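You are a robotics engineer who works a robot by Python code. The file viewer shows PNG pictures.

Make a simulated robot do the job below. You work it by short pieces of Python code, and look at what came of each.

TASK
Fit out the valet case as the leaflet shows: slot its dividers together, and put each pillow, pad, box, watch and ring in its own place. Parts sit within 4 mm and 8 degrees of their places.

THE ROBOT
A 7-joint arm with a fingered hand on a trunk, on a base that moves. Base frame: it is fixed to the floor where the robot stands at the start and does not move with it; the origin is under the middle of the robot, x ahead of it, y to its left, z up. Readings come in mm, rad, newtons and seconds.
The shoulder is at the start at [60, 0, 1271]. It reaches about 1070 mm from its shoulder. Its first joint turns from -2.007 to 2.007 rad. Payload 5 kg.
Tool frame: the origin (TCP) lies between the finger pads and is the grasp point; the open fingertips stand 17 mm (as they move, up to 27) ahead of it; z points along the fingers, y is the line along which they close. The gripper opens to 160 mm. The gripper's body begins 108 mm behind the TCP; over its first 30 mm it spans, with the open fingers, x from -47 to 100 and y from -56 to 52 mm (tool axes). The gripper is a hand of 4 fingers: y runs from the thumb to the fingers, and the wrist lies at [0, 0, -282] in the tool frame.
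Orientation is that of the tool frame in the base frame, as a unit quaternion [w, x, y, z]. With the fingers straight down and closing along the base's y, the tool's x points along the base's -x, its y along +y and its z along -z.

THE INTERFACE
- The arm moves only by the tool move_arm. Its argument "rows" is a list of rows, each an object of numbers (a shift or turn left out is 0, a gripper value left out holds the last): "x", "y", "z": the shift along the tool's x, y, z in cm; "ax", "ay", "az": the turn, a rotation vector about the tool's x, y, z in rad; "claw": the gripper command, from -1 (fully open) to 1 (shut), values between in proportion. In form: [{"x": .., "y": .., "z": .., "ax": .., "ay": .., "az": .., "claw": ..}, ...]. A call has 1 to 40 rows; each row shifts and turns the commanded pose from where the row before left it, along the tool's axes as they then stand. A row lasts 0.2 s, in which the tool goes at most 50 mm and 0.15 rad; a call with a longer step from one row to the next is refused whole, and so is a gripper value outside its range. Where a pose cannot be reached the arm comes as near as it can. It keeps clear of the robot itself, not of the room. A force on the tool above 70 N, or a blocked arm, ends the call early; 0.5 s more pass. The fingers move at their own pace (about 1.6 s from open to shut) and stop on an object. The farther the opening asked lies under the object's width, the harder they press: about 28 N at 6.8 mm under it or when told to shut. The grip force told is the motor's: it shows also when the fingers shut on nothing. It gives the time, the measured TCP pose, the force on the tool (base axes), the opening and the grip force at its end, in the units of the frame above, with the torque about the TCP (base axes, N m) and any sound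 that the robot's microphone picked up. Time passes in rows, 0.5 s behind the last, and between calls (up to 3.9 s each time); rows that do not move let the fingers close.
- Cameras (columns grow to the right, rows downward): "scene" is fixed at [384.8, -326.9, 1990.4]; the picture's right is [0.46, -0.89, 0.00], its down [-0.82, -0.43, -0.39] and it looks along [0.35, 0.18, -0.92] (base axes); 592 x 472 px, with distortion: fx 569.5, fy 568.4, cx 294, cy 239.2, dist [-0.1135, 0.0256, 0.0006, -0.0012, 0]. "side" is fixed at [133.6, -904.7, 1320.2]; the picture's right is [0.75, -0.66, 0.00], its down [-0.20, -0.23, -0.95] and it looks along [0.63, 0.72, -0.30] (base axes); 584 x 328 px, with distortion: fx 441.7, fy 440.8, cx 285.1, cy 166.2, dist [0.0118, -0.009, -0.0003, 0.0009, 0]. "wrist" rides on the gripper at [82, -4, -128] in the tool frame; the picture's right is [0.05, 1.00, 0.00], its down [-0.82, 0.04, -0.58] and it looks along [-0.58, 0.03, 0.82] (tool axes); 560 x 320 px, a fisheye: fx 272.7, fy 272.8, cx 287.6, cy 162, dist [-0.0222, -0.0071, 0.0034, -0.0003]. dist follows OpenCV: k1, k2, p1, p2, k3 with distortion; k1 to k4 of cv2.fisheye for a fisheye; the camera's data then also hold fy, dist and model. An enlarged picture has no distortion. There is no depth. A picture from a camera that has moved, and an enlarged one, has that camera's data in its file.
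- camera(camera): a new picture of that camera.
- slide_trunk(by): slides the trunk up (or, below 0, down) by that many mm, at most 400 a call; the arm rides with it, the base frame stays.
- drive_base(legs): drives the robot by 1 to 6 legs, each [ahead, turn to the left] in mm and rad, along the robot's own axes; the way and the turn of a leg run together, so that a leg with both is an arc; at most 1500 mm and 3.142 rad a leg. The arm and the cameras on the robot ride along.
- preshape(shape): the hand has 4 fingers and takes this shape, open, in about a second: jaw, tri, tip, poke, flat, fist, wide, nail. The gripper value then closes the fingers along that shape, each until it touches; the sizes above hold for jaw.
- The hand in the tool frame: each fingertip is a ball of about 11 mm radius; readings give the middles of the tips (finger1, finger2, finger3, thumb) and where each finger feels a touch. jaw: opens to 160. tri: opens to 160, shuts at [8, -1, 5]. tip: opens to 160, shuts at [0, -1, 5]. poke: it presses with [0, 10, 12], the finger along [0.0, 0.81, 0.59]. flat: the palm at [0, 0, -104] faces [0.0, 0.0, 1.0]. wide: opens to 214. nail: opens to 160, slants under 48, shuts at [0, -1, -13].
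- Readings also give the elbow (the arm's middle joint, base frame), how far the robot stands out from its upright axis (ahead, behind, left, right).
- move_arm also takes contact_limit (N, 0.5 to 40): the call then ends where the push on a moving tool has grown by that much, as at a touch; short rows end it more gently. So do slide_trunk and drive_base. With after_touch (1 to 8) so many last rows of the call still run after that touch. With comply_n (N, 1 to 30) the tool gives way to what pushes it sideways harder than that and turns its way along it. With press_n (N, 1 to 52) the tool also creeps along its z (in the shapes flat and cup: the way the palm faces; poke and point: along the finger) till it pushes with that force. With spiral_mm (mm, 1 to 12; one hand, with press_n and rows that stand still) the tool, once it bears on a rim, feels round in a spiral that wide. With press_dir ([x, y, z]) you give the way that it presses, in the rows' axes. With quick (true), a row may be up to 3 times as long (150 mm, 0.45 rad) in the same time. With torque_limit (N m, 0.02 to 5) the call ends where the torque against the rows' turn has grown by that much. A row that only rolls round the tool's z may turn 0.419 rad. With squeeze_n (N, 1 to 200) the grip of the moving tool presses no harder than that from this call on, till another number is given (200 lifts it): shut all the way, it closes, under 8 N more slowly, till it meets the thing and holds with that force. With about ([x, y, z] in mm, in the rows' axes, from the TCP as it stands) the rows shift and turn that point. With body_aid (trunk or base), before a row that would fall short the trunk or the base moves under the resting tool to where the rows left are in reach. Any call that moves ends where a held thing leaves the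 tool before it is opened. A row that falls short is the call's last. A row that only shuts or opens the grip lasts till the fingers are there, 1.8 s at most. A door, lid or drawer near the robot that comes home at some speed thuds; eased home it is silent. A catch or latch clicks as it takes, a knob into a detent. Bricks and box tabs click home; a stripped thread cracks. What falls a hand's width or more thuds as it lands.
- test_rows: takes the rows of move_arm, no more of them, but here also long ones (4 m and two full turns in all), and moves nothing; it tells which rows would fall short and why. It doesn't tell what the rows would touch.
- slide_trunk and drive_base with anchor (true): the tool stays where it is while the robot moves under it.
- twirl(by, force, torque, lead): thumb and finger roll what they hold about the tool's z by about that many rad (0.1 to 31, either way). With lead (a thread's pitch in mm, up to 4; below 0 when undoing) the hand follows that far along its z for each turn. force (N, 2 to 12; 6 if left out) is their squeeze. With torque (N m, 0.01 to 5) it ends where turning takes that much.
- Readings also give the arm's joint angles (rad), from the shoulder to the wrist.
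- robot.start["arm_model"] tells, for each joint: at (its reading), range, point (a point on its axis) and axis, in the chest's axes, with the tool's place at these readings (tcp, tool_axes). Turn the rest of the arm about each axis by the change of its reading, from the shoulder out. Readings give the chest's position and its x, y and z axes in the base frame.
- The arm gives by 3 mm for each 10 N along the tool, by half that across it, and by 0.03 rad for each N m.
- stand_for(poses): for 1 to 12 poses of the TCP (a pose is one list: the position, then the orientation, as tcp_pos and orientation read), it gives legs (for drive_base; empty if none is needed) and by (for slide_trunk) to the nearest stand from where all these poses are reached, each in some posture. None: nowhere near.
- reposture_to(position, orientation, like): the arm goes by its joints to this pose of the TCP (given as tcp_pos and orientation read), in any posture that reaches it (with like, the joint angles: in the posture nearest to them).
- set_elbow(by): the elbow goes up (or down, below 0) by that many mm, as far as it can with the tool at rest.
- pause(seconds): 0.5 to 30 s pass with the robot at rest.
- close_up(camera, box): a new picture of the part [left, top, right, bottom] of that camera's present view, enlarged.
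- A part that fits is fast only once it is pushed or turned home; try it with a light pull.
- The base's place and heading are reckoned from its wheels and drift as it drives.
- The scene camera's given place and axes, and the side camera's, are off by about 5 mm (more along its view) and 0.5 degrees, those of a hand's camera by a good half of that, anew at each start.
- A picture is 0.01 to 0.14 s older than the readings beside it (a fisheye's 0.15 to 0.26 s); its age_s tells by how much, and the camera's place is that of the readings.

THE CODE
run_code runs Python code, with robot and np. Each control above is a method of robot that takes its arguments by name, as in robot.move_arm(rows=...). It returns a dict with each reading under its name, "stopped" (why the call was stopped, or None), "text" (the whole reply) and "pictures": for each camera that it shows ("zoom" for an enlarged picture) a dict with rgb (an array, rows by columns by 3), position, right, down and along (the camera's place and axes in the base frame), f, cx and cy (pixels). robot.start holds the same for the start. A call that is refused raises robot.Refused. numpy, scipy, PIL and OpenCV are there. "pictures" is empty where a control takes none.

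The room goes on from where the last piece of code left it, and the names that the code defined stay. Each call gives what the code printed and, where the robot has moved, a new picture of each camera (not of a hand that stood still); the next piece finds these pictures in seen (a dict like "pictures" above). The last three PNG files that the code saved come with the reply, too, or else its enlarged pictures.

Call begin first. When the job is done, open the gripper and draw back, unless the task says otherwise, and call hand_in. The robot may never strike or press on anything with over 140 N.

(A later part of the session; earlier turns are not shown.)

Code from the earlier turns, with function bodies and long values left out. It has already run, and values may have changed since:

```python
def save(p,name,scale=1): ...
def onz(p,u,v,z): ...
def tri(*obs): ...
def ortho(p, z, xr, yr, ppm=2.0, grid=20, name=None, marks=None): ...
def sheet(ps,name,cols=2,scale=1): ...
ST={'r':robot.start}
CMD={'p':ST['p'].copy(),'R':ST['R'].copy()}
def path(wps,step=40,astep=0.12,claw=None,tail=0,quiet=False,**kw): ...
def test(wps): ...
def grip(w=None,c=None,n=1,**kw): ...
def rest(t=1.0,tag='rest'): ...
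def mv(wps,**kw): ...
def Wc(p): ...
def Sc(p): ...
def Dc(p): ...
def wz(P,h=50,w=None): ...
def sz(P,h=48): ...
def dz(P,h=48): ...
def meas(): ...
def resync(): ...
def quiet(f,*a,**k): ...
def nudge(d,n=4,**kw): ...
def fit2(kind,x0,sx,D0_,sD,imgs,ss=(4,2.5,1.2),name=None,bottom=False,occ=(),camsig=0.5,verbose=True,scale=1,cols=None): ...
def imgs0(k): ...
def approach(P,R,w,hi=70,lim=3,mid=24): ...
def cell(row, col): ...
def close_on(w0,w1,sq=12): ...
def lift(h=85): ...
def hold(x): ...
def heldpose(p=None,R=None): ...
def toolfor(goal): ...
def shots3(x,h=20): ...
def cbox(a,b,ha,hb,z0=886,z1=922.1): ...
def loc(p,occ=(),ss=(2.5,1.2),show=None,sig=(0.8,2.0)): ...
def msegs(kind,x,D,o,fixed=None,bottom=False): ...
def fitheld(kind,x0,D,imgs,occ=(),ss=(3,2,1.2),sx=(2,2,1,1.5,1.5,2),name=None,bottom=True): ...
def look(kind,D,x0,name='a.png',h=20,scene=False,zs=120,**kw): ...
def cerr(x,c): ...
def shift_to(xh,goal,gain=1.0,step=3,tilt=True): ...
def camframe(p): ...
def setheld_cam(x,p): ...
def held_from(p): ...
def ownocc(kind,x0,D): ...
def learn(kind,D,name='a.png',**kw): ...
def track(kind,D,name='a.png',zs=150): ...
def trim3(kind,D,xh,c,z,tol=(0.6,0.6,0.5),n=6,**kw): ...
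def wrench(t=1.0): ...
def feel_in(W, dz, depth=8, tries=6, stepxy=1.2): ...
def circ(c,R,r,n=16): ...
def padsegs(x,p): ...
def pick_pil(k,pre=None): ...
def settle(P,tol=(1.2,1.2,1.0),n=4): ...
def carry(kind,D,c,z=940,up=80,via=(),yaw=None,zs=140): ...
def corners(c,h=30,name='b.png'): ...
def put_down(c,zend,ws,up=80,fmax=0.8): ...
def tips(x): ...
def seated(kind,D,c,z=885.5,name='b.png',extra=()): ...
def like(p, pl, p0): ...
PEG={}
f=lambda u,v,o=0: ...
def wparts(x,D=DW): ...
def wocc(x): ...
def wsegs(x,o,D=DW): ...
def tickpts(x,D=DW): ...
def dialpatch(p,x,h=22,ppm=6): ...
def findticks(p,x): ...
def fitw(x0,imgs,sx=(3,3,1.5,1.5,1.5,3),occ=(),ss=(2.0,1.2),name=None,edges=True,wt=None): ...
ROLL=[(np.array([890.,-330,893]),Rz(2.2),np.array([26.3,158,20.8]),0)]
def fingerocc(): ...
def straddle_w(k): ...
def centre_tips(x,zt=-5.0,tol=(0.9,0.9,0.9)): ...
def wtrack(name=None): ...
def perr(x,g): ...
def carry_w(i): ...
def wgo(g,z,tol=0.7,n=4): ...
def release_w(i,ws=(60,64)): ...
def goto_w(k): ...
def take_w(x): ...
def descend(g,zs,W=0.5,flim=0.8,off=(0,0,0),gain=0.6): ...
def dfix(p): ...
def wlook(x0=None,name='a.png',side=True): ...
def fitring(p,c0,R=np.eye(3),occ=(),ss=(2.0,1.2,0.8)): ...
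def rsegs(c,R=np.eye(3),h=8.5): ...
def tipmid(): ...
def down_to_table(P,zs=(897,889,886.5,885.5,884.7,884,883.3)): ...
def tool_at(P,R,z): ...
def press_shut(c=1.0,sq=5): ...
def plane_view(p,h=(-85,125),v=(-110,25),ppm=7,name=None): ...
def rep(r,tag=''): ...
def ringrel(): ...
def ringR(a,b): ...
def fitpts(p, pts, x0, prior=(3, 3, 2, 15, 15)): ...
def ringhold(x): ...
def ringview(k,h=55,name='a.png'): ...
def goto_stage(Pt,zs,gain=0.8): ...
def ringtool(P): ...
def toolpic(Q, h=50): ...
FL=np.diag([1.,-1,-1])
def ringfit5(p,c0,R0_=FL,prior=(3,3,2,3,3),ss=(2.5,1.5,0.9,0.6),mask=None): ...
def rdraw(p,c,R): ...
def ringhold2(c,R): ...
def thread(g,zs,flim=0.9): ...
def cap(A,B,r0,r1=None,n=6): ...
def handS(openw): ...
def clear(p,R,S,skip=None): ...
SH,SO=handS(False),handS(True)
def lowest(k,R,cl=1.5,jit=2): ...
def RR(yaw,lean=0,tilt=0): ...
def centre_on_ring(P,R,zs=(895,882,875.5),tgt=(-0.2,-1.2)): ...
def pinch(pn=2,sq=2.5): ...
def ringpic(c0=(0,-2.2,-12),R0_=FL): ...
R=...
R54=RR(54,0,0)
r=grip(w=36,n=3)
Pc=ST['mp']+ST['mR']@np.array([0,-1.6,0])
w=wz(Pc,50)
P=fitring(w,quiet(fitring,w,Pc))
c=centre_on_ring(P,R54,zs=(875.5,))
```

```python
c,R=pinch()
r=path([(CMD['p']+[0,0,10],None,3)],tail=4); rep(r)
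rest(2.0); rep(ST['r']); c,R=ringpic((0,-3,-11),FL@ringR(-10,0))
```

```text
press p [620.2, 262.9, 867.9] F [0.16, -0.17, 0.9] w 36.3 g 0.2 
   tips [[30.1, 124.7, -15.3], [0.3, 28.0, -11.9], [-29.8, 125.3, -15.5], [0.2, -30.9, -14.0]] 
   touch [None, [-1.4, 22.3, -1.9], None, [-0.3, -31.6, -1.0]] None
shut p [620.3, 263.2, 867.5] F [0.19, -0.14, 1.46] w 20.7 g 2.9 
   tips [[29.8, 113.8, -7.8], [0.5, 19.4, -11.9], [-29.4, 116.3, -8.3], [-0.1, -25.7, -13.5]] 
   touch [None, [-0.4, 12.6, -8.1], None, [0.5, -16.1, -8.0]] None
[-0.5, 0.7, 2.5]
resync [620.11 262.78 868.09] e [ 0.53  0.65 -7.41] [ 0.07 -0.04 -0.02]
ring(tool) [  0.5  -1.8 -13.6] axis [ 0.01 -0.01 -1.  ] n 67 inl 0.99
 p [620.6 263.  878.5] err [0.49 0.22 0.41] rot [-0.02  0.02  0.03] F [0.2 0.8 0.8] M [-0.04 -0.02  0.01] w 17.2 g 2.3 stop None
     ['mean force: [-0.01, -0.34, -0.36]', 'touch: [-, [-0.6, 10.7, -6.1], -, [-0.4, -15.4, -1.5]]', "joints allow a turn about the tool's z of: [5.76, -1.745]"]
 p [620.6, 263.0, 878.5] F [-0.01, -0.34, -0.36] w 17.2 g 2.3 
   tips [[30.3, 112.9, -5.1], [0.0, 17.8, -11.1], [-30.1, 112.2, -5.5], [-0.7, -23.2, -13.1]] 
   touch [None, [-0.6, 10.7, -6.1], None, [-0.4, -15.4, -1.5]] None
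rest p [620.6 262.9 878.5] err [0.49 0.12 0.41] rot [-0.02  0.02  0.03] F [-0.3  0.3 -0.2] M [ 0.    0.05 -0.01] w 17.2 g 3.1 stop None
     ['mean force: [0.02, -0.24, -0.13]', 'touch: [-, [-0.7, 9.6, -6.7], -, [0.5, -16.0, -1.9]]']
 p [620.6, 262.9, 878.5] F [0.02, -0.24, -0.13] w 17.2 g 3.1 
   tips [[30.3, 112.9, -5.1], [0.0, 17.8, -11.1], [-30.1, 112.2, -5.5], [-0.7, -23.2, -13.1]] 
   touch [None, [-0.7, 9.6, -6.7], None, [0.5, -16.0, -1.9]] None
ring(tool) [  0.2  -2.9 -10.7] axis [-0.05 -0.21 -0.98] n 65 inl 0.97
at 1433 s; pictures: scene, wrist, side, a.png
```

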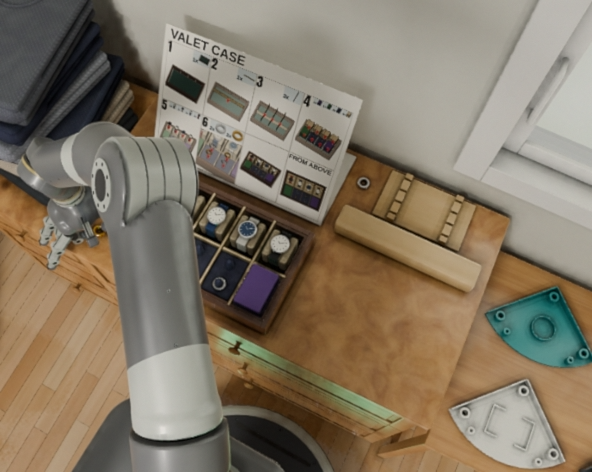

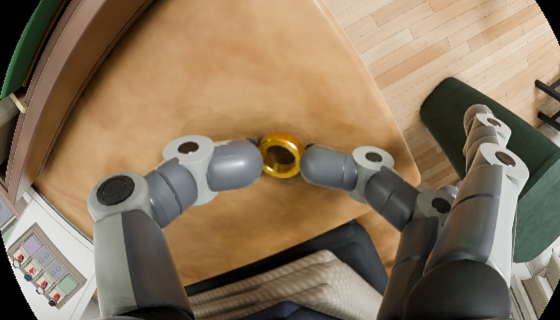

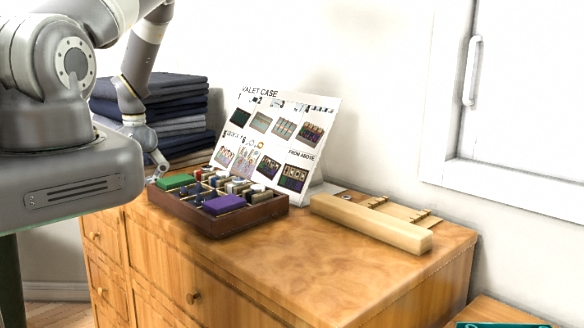

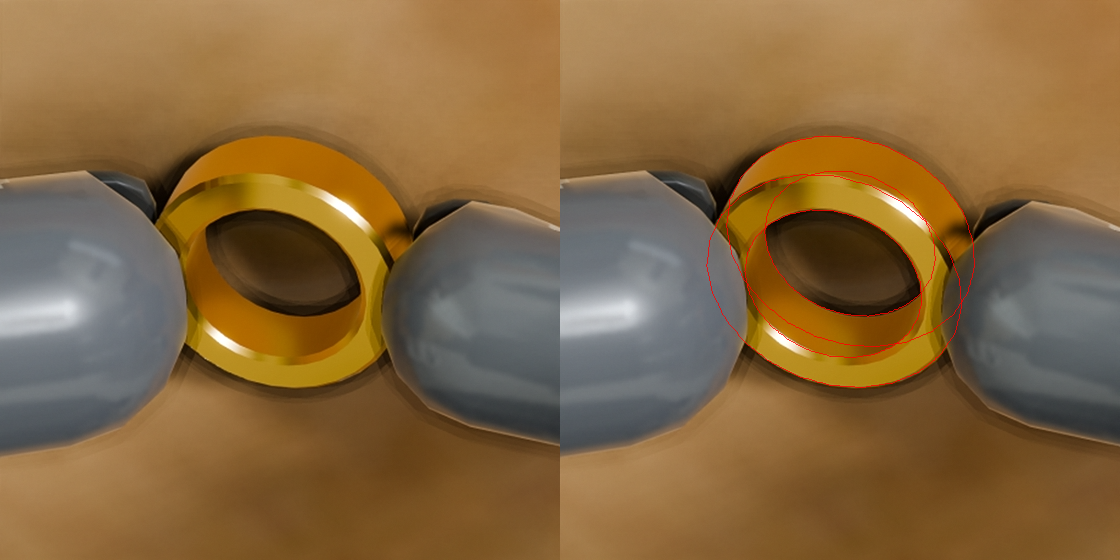

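```python
R2b=RR(54,1,-4)
r=path([((630,258,883),R2b,4)],astep=0.025,tail=2)
r=path([((650,250,883),R2b,10),((630,275,883),RR(64,1,-4),10),((640,255,893),R2b,10),((640,255,884),R2b,10)],astep=0.04,tail=4); rep(r)
rest(3.0); rep(ST['r']); c,R=ringpic(c,R)
```

```text
p [630.7 257.5 882.8] err [ 0.7 -0.5 -0.2] rot [-0.07 -0.28  0.08] F [-0.2  0.6 -0.4] M [ 0.01  0.01 -0.01] w 17.2 g 2.1 stop None
     ['mean force: [0.34, 0.28, -0.29]', 'touch: [-, [-0.5, 9.5, -5.6], -, [0.2, -14.6, -2.7]]', "joints allow a turn about the tool's z of: [5.76, -1.92]"]
 p [640.5 255.4 881.5] err [ 0.5  0.4 -2.5] rot [-0.02  0.13  0.19] F [-0.6 -0.4  0.4] M [ 0.    0.01 -0.03] w 17.2 g 1.9 stop None
     ['mean force: [-0.12, 0.28, -0.35]', 'touch: [-, [-0.8, 10.3, -5.7], -, [0.0, -15.9, -2.2]]', "joints allow a turn about the tool's z of: [5.76, -1.92]"]
 p [640.5, 255.4, 881.5] F [-0.12, 0.28, -0.35] w 17.2 g 1.9 
   tips [[30.3, 112.9, -5.1], [0.0, 17.8, -11.1], [-30.1, 112.2, -5.5], [-0.7, -23.2, -13.1]] 
   touch [None, [-0.8, 10.3, -5.7], None, [0.0, -15.9, -2.2]] None
rest p [640.5 255.5 881.5] err [ 0.5  0.5 -2.5] rot [-0.02  0.13  0.19] F [ 0.7 -0.5 -0.3] M [ 0.04 -0.03 -0.02] w 17.2 g 2.6 stop None
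     ['mean force: [-0.12, 0.12, -0.12]', 'touch: [-, [-1.4, 10.7, -6.0], -, [-0.1, -15.1, -1.4]]']
 p [640.5, 255.5, 881.5] F [-0.12, 0.12, -0.12] w 17.2 g 2.6 
   tips [[30.3, 112.9, -5.1], [0.0, 17.8, -11.1], [-30.1, 112.2, -5.5], [-0.7, -23.2, -13.1]] 
   touch [None, [-1.4, 10.7, -6.0], None, [-0.1, -15.1, -1.4]] None
ring(tool) [-0.4 -3.  -9.7] axis [-0.03 -0.21 -0.98] n 64 inl 0.98
at 1441 s; pictures: scene, wrist, side, a.png
```

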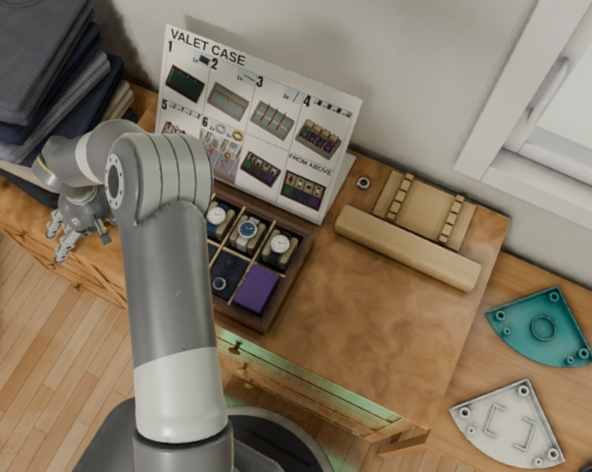

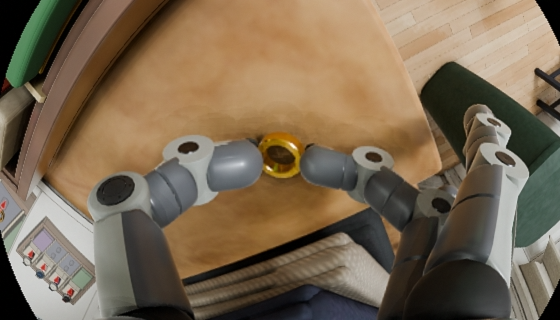

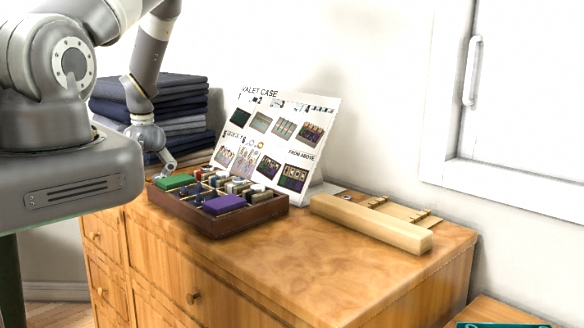

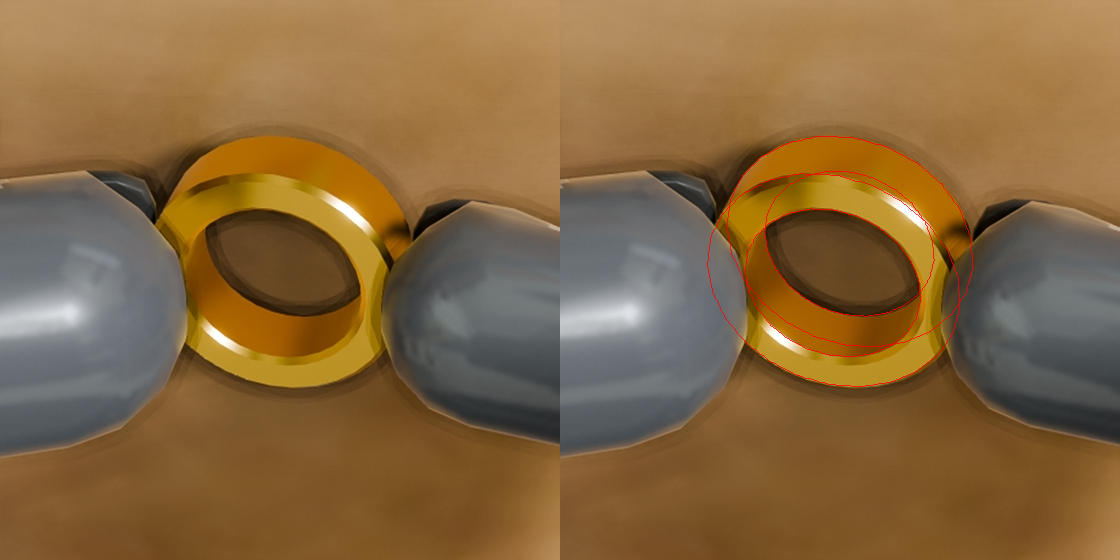

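```python
ringhold2([0,-2.9,-10.3],R)
r=path([((645,250,958),R2b,8)],tail=2); rep(r)
if 16.5<r['width']<19:
    r=path([((650,150,958),R2b,10),((677,-31,958),R2b,10)],tail=4); rep(r); rest(0.6)
    c,R=ringpic(c,R); resync()
    descend(PEG['2b'],[961,956,952,949.5],W=0.1,off=(0,0,-4),gain=0.8)
    rep(ST['r']); w=ringview('2b',name='b.png')
```

```text
p [646.8 250.6 958.6] err [1.8 0.6 0.6] rot [-0.02  0.13  0.19] F [ 0.4  0.6 -0.3] M [ 0.01 -0.02 -0.04] w 17.2 g 2.1 stop None
     ['mean force: [0.04, 0.2, -0.08]', 'touch: [-, [-1.6, 9.9, -6.1], -, [1.1, -15.3, -2.3]]', "joints allow a turn about the tool's z of: [5.934, -1.745]"]
 p [646.8, 250.6, 958.6] F [0.04, 0.2, -0.08] w 17.2 g 2.1 
   tips [[30.3, 112.9, -5.1], [0.0, 17.8, -11.1], [-30.1, 112.2, -5.5], [-0.7, -23.2, -13.1]] 
   touch [None, [-1.6, 9.9, -6.1], None, [1.1, -15.3, -2.3]] None
 p [678.4 -30.  957.4] err [ 1.4  1.  -0.6] rot [-0.02  0.13  0.19] F [-0.4  0.6 -0.1] M [ 0.04 -0.01 -0.03] w 17.2 g 2.4 stop None
     ['mean force: [-0.11, -0.3, 0.12]', 'touch: [-, [-0.7, 9.3, -5.7], -, [0.3, -14.8, -1.7]]', "joints allow a turn about the tool's z of: [6.283, -1.571]"]
 p [678.4, -30.0, 957.4] F [-0.11, -0.3, 0.12] w 17.2 g 2.4 
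   tips [[30.3, 112.9, -5.1], [0.0, 17.8, -11.1], [-30.1, 112.2, -5.5], [-0.7, -23.2, -13.1]] 
   touch [None, [-0.7, 9.3, -5.7], None, [0.3, -14.8, -1.7]] None
rest p [678.4 -30.  957.4] err [ 1.4  1.  -0.6] rot [-0.02  0.13  0.19] F [-0.5 -0.4  0.4] M [-0.02 -0.01  0.  ] w 17.2 g 2.0 stop None
     ['mean force: [0.14, -0.17, -0.36]', 'touch: [-, [-1.0, 9.7, -6.3], -, [-0.3, -13.9, -2.3]]']
ring(tool) [  0.   -2.9 -10.4] axis [-0.04 -0.2  -0.98] n 65 inl 0.97
resync [678.3  -30.23 957.65] e [ 1.3   0.77 -0.35] [-0.06  0.01  0.19]
z 961.0 e [-0.6  2. ] F [ 0.  -0.1 -0.1]
z 955.0 e [ 0.5 -2.1] F [ 0.1 -0.2 -0.3]
z 953.9 e [0.4 0.6] F [-0.1  0.3 -0.1]
z 948.3 e [0.1 1. ] F [ 0.  -0.1 -0. ]
 p [678.2, -30.3, 938.2] F [0.0, -0.1, -0.11] w 17.2 g 2.4 
   tips [[30.3, 112.9, -5.1], [0.0, 17.8, -11.1], [-30.1, 112.2, -5.5], [-0.7, -23.2, -13.1]] 
   touch [None, [-1.1, 9.4, -6.5], None, [-0.4, -15.3, -2.6]] None
held [ 680.5  -32.6  948.3  -13.3    2.  -125.5]
at 1457 s; pictures: scene, wrist, side, a.png, b.png
```

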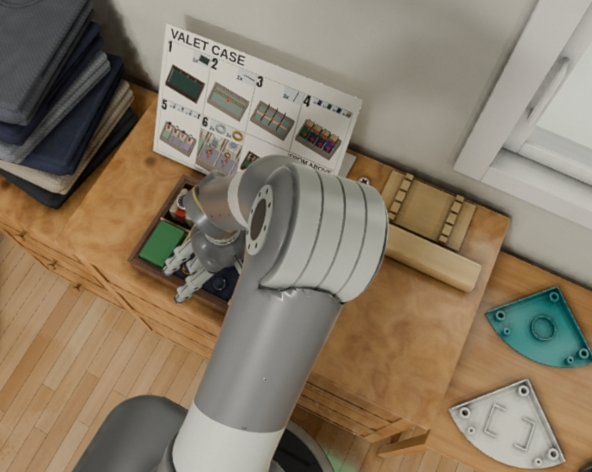

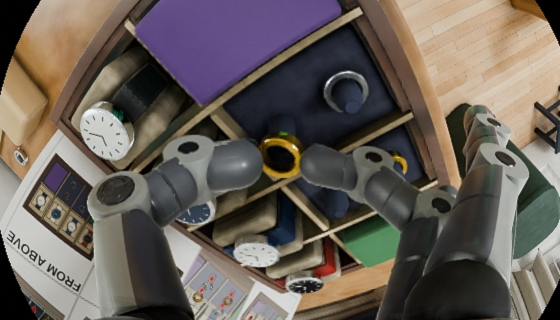

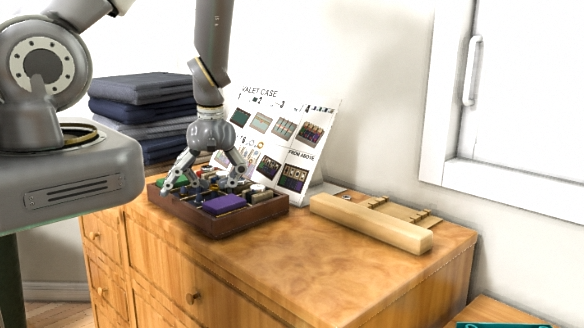

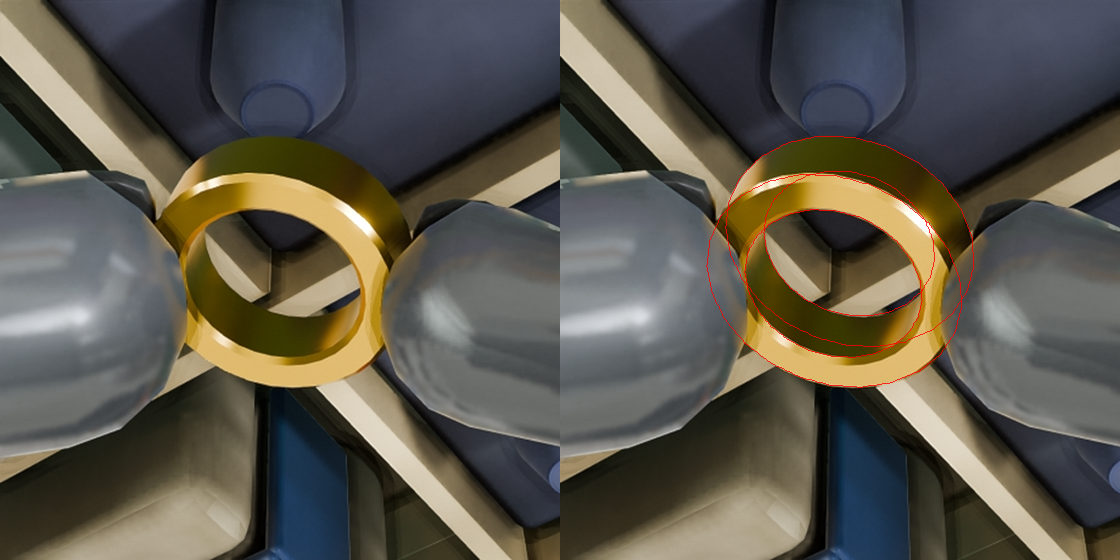

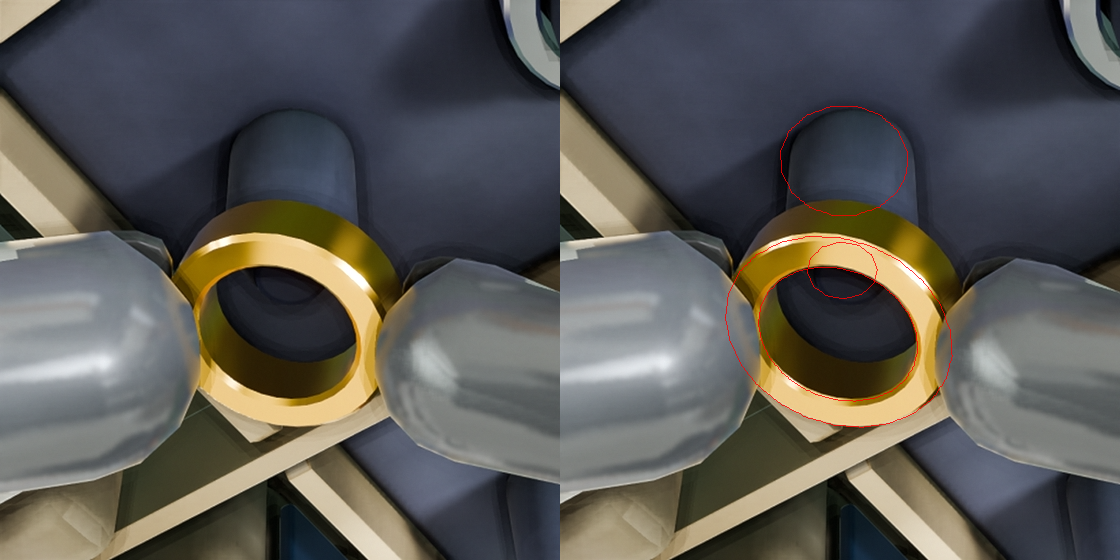

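```python
g=np.array([679.7,-32.4])
g,ok=thread(g,[946,944,942,940.5,939],flim=0.7)
rep(ST['r']); w=ringview('2b'); print(clear(ST['mp'],ST['mR'],SH,'2b'),clear(ST['mp'],ST['mR'],SO,'2b'))
d=dz(np.array([660,0,935.]),55); save(d,'b.png',2)
```

```text
z 947.1 e [ 1.4 -0.4] F [-0.1 -0.1 -0.2]
z 943.1 e [-0.3 -1.2] F [ 0.4  0.2 -0.3]
z 943.6 e [ 0.8 -0.8] F [ 0.2 -0.4  0.1]
z 938.5 e [-0.9 -0.7] F [ 1.  -1.3  0.6]
  shift [680.21 -33.02]
z 938.4 e [0.2 2.3] F [ 0.  -0.8  0.1]
  shift [680.22 -33.82]
 p [678.7, -29.1, 928.4] F [0.01, -0.82, -0.01] w 16.2 g 2.5 
   tips [[30.3, 112.9, -5.1], [-0.7, 18.4, -10.8], [-30.1, 112.2, -5.5], [-0.7, -23.2, -13.1]] 
   touch [None, [0.8, 10.8, -6.7], None, [0.2, -15.1, -2.0]] None
held [ 681.   -31.4  938.4  -13.3    2.  -125.5]
(np.float64(1.8323083522895036), 'pil17') (np.float64(1.2505352474256473), 'pil17')
at 1464 s; pictures: scene, wrist, side, a.png, b.png
```

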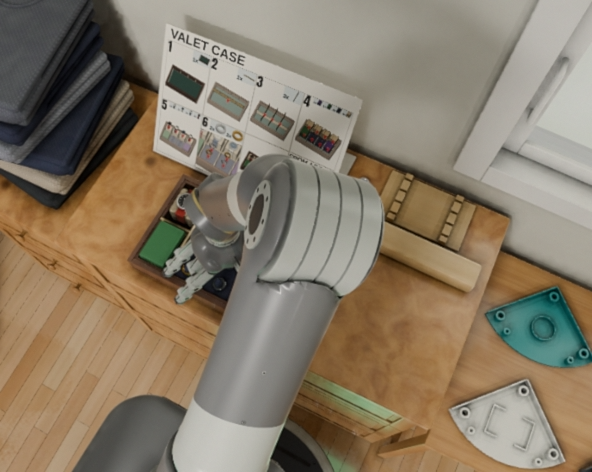

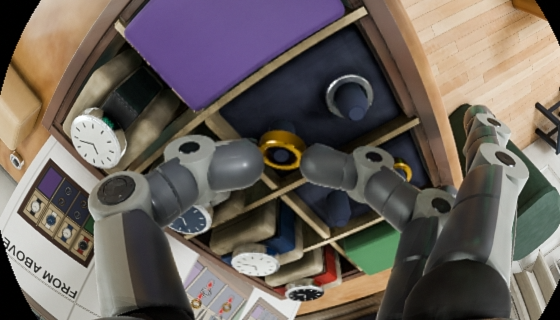

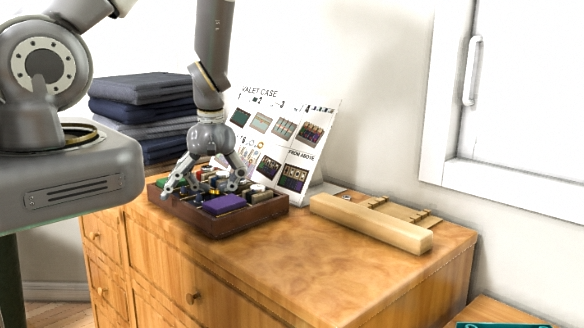

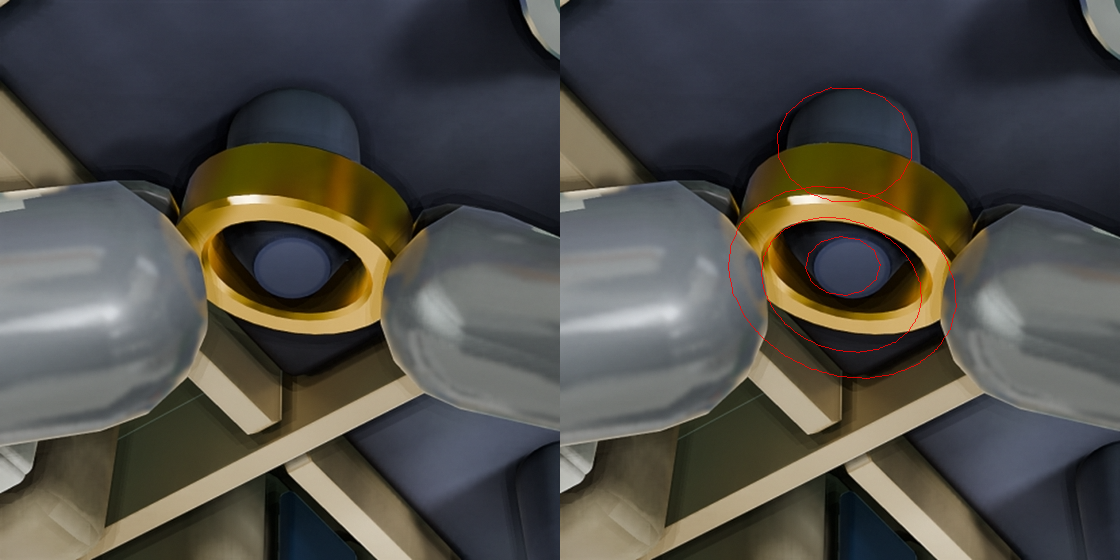

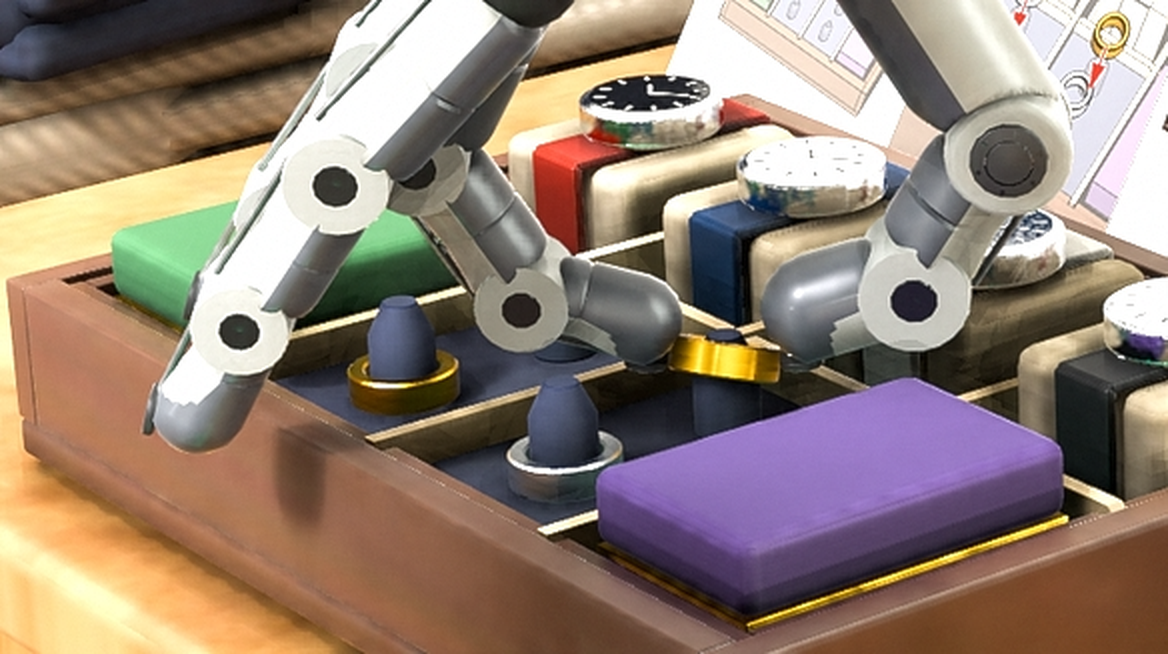

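```python
r=nudge([-0.8,-1.8,0],n=4); rest(0.6); meas(); rep(ST['r'])
w0=ringview('2b')
r=grip(w=28,n=6); rep(r)
w1=ringview('2b')
sheet([w0,w1],'a.png')
d=dz(np.array([670,-20,935.]),40); save(d,'b.png',1.5)
```

```text
nudge p [677.6 -31.1 929.4] err [0.75 0.89 0.54] rot [0.04 0.12 0.  ] F [-0.4  0.5  0.2] M [ 0.   -0.02 -0.02] w 16.1 g 2.5 stop None
     ['touch: [-, [0.0, 10.5, -5.6], -, [-0.8, -13.9, -2.0]]', "joints allow a turn about the tool's z of: [6.283, -1.745]"]
rest p [677.5 -31.1 929.4] err [0.65 0.89 0.54] rot [0.04 0.12 0.  ] F [-0.2 -1.2 -0.1] M [ 0.   -0.05 -0.04] w 16.1 g 2.3 stop None
     ['mean force: [0.14, -0.26, 0.16]', 'touch: [-, [0.5, 9.4, -5.6], -, [-0.1, -13.4, -2.3]]']
 p [677.5, -31.1, 929.4] F [0.14, -0.26, 0.16] w 16.1 g 2.3 
   tips [[30.3, 112.9, -5.1], [-0.7, 18.4, -10.8], [-30.1, 112.2, -5.5], [-0.7, -23.2, -13.1]] 
   touch [None, [0.5, 9.4, -5.6], None, [-0.1, -13.4, -2.3]] None
held [ 679.8  -34.   938.4  -13.4    2.  -125.5]
grip p [677.5 -31.1 929.4] err [0.65 0.89 0.54] rot [0.04 0.12 0.  ] F [-0.5  0.4  0.9] M [ 0.01  0.   -0.02] w 27.5 g 0.1 stop None
     ['mean force: [-0.13, 0.08, 0.11]', "joints allow a turn about the tool's z of: [6.283, -1.745]"]
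 p [677.5, -31.1, 929.4] F [-0.13, 0.08, 0.11] w 27.5 g 0.1 
   tips [[30.2, 123.7, -13.6], [0.7, 24.9, -11.2], [-30.0, 123.7, -13.5], [-0.1, -26.7, -14.5]] 
   touch None None
held [ 679.8  -34.   938.4  -13.4    2.  -125.5]
at 1468 s; pictures: scene, wrist, side, a.png, b.png
```

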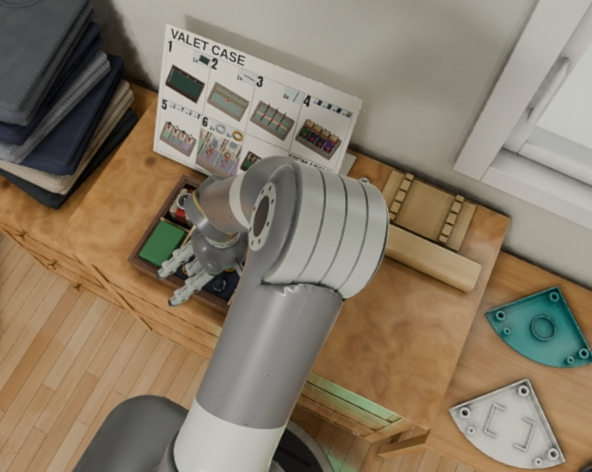

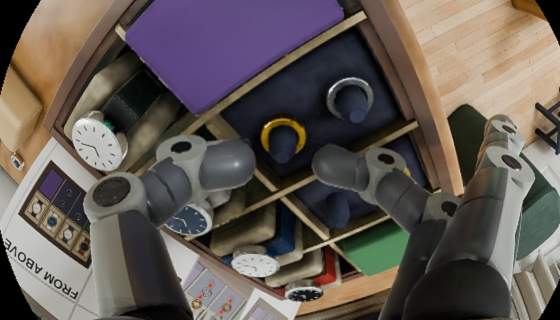

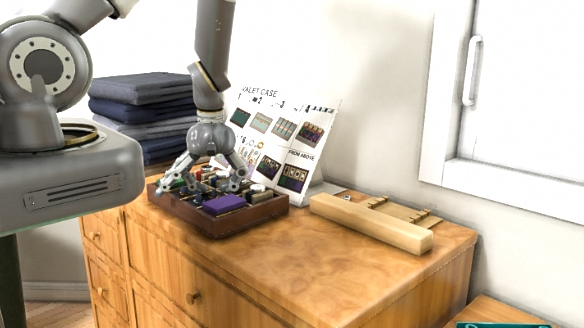

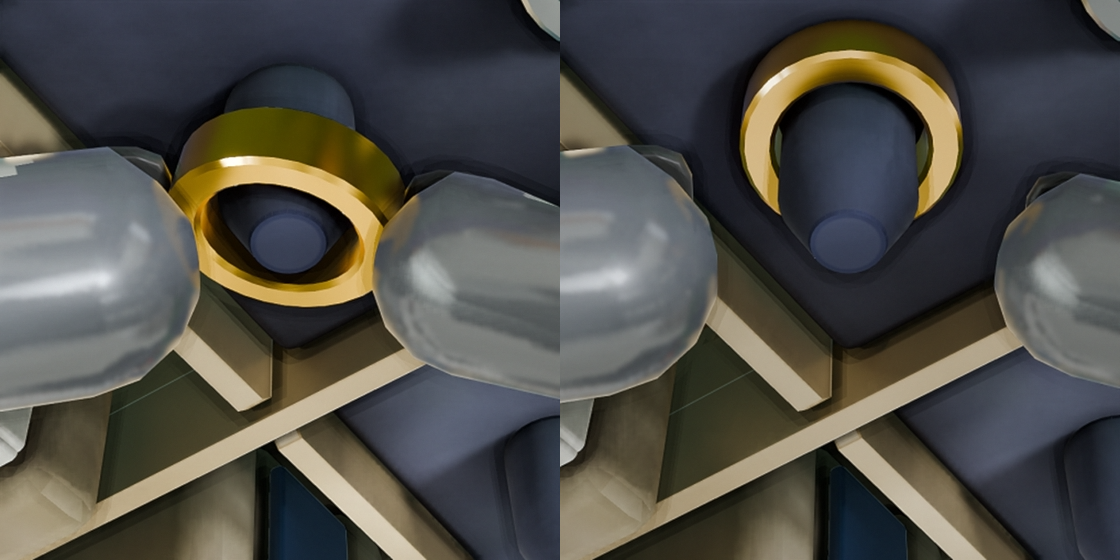

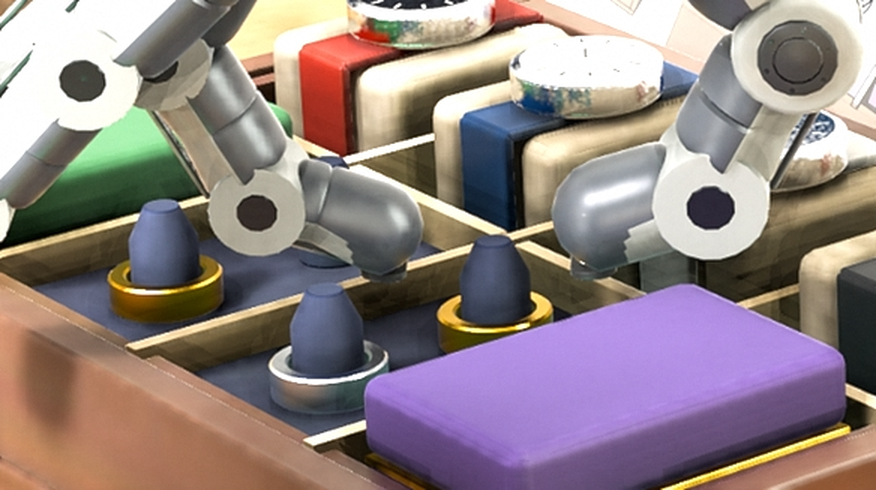

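```python
resync()
r=path([(CMD['p']+[0,0,50],None,10)],tail=1)
r=mv([((700,-250,1020),RR(60),30),((760,-300,1040),RR(60),30)])
P=np.array([996.5,-182,880.2])
s=sz(P+[-40,0,0],75); d=dz(P+[-40,0,20],70)
ortho(s,873,(820,1100),(-330,-70),3,20,'a.png')
sheet([s,d],'b.png')
print(ROLL)
```

```text
resync [677.68 -31.67 928.25] e [ 0.83  0.32 -0.6 ] [ 0.01  0.09 -0.07]
 p [675.6 -32.5 979.2] err [-2.08 -0.83  0.95] rot [0.03 0.03 0.07] F [-0.2 -0.9 -0.5] M [ 0.01 -0.01  0.01] w 27.5 g 0.1 stop None
     ["joints allow a turn about the tool's z of: [6.283, -1.571]"]
at p [ 761.6 -305.7 1040.8] err [ 1.6 -5.7  0.8] rot [ 0.21 -0.14  0.26] F [ 0.2  0.3 -0.3] M [0.02 0.02 0.  ] w 27.5 g 0.0 stop None
     ['mean force: [0.13, 0.0, 0.04]']
[(array([ 890., -330.,  893.]), array([[ 1.  , -0.04,  0.  ],
       [ 0.04,  1.  ,  0.  ],
       [ 0.  ,  0.  ,  1.  ]]), array([ 26.3, 158. ,  20.8]), 0)]
at 1473 s; pictures: scene, wrist, side, a.png, b.png
```

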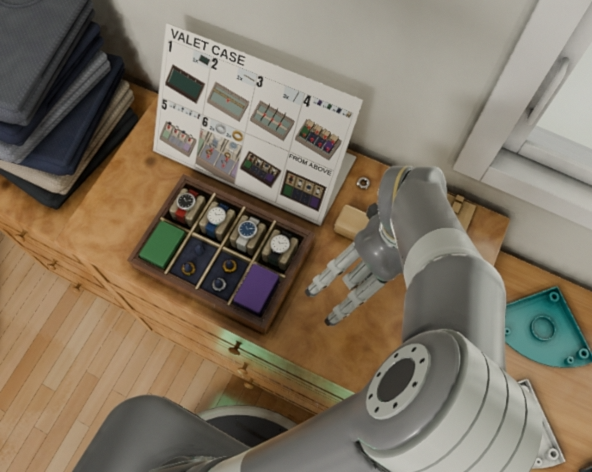

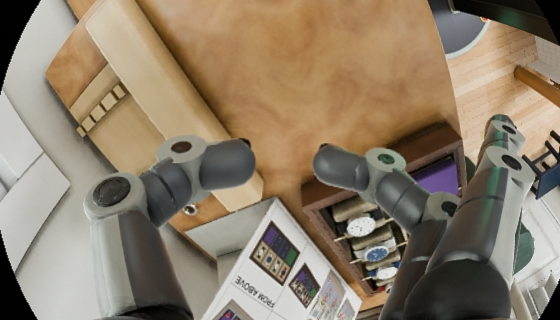

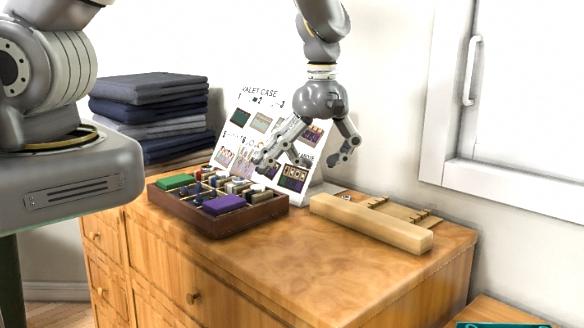

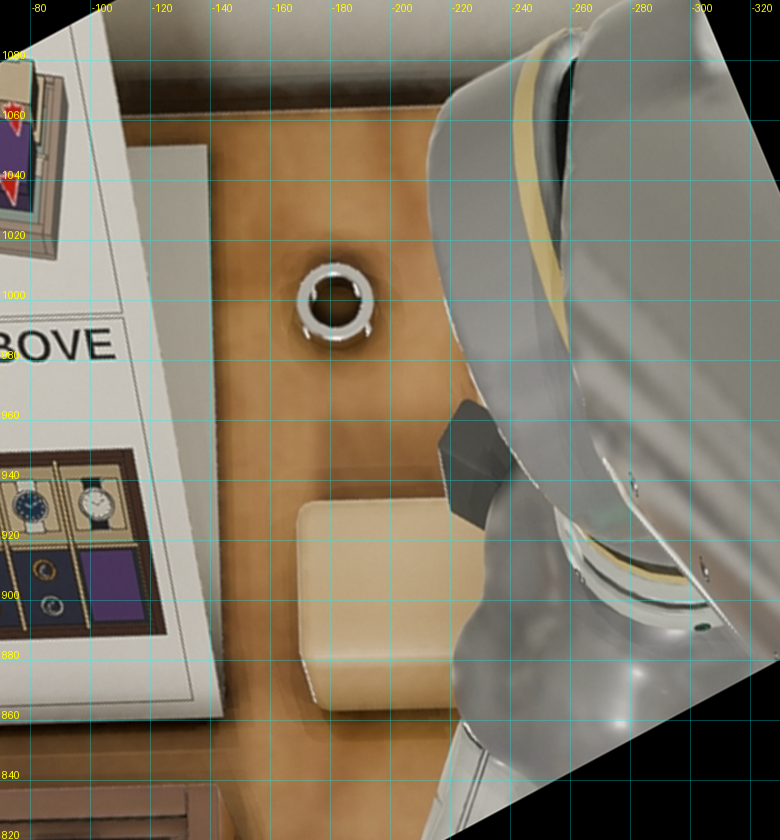

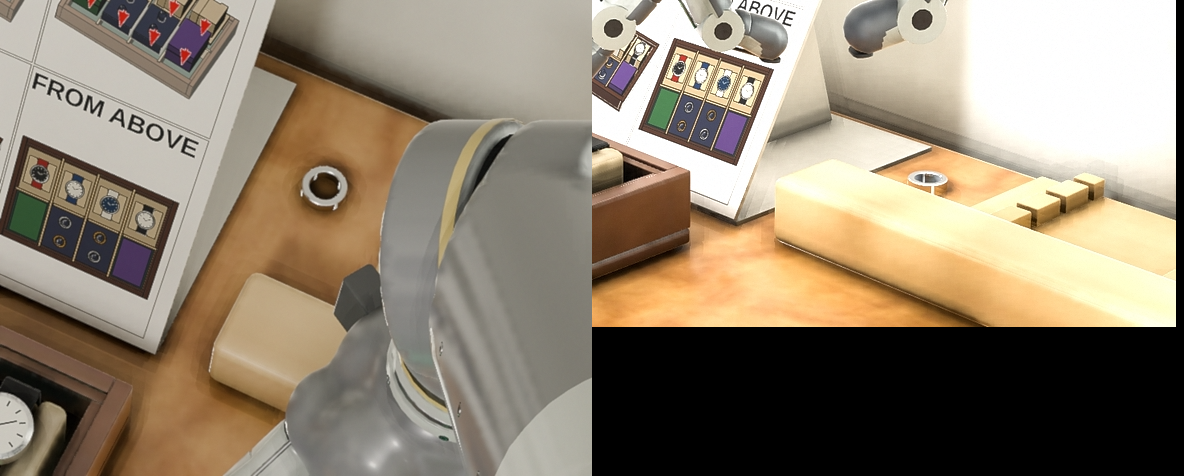

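```python
RP=RR(0,5.3)
print(test([((760,-320,1020),RP),((975,-330,970),RP),((985,-300,905),RP),((996,-182,905),RP),((996,-182,869),RP)]))
r=grip(w=34,n=1)
r=mv([((760,-330,1020),RP,30),((960,-330,980),RP,25)])
print(r['joint angles'],r['elbow'])
meas()
w=wz(np.array([1000,-130,900.]),110)
save(w,'a.png',1.5)
s=sz(np.array([960,-300,1240.]),70); d=dz(np.array([960,-300,1200.]),90); sheet([s,d],'b.png')
```

```text
every row is in reach
fingertips at the last pose, as now bent (base frame): [[966.0, -59.0, 896.0], [996.0, -158.0, 884.0], [1026.0, -59.0, 896.0], [996.0, -210.0, 882.0]]
grip p [ 761.6 -305.7 1040.7] err [ 1.6 -5.7  0.7] rot [ 0.21 -0.14  0.26] F [-0.2  0.7 -0.2] M [0.01 0.   0.  ] w 31.2 g 0.1 stop None
     ['mean force: [0.04, 0.12, -0.23]', "joints allow a turn about the tool's z of: [6.283, -0.698]"]
at p [ 961.2 -328.4  980.4] err [1.2 1.6 0.4] rot [-0.03 -0.13  0.22] F [-0.3  0.1  0.1] M [0.02 0.03 0.02] w 31.2 g 0.1 stop None
     ['mean force: [-0.01, 0.09, 0.04]']
[0.464, 1.033, 0.553, 1.243, -0.775, 1.175, -1.806] [606.8, -386.8, 1441.1]
at 1479 s; pictures: scene, wrist, side, a.png, b.png
```

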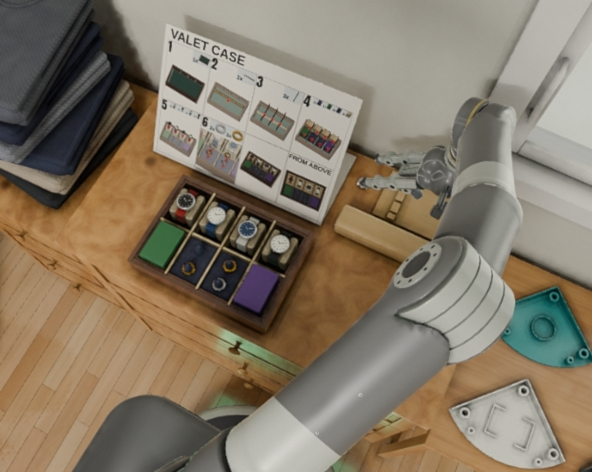

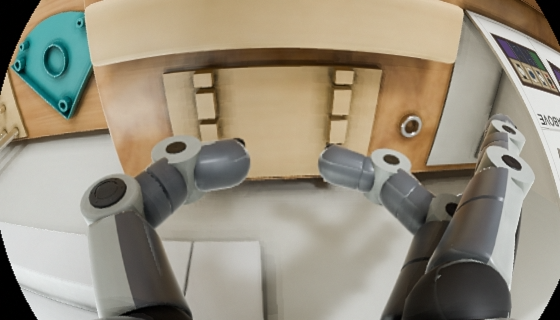

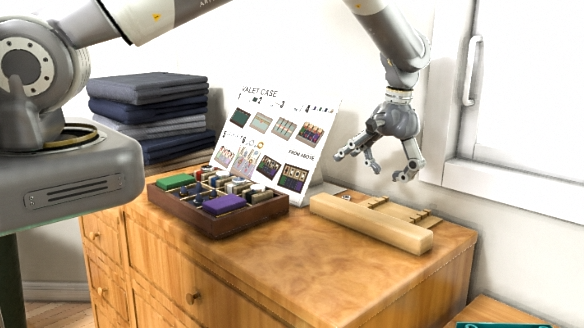

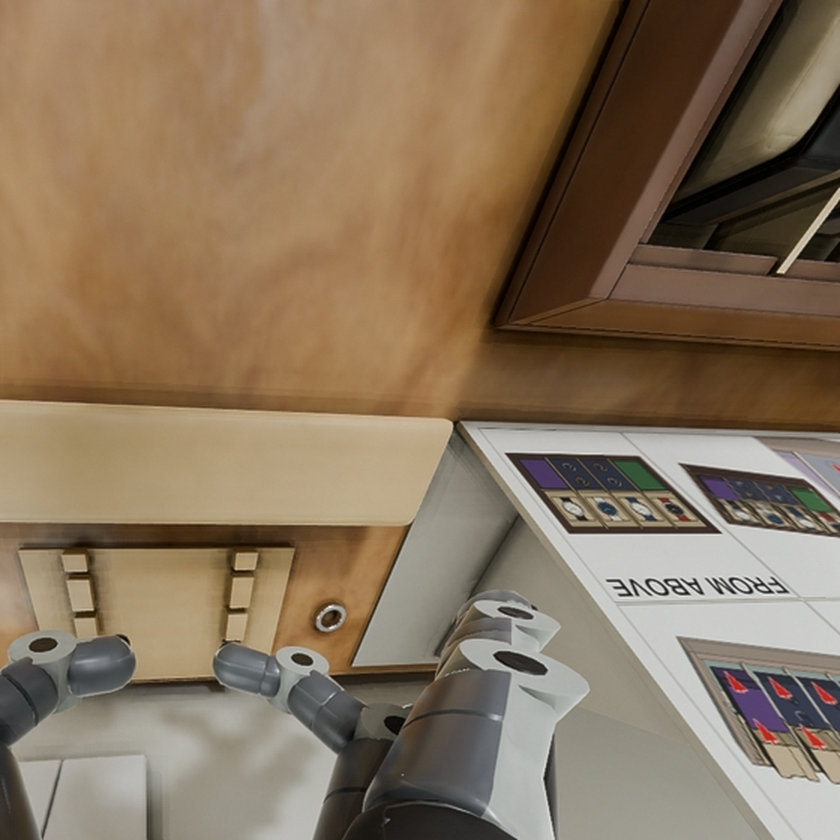

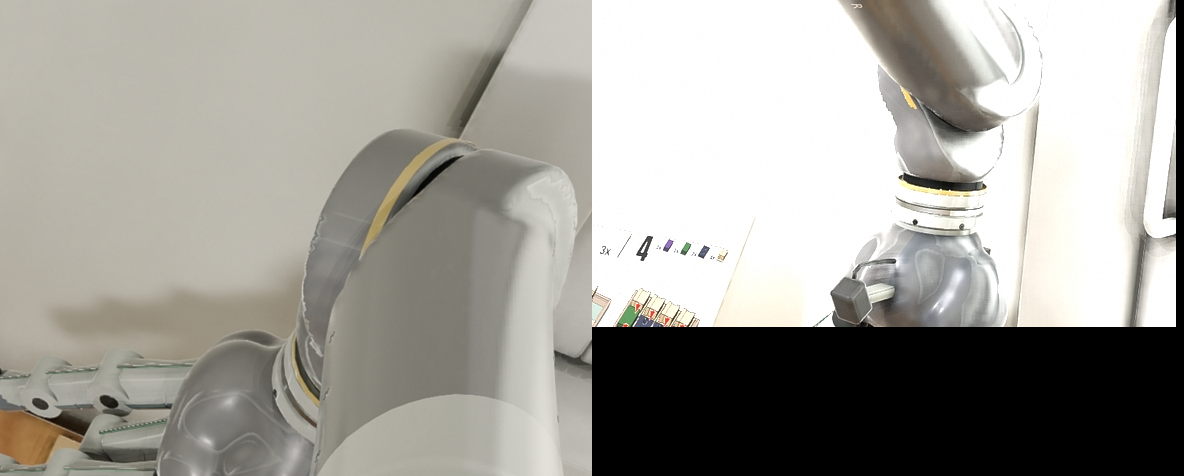

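```python
for u,v in((518,517),(495,553),(470,595)): print('wedge',onz(w,u/1.5,v/1.5,877).round(1))
for u,v in((352,665),(410,527),(455,428)): print('plate',onz(w,u/1.5,v/1.5,877).round(1))
Wr=ST['mp']+ST['mR']@np.array([0,0,-282]); print('wrist',Wr)
for u,v in((378,135),(345,170),(320,225),(303,290),(297,335)):
    print([(onz(s,u,v,z)-Wr).round() for z in(Wr[2]-40,Wr[2],Wr[2]+30)])
Dx=Dc(seen['side']); Sx=Sc(seen['scene'])
print('leaf corner',tri((Sx,361,98),(Dx,340,98)), 'wedge foot', onz(Dx,322,183,877))
ortho(Wc(ST['w']),877,(860,1080),(-320,0),3,20,'a.png')
ortho(Wc(ST['w']),892,(900,1080),(-400,-200),4,20,'b.png')
```

```text
wedge [913.5 -62.7 877. ]
wedge [940.2 -62.9 877. ]
wedge [976.1 -61.3 877. ]
plate [1050.6 -141.1  877. ]
plate [ 923.3 -146.2  877. ]
plate [ 864.4 -146.3  877. ]
wrist [ 960.8  -354.39 1261.61]
[array([ 78.,  43., -40.]), array([44., 43.,  0.]), array([19., 42., 30.])]
[array([ 56.,  48., -40.]), array([23., 48.,  0.]), array([-1., 47., 30.])]
[array([ 26.,  47., -40.]), array([-5., 47.,  0.]), array([-28.,  47.,  30.])]
[array([ -5.,  42., -40.]), array([-34.,  42.,   0.]), array([-56.,  42.,  30.])]
[array([-25.,  36., -40.]), array([-54.,  37.,   0.]), array([-75.,  37.,  30.])]
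leaf corner (array([1009.47, -136.18, 1140.57]), [0.2, 0.2]) wedge foot [1033.2   -59.92  877.  ]
at 1479 s; pictures: a.png, b.png
```

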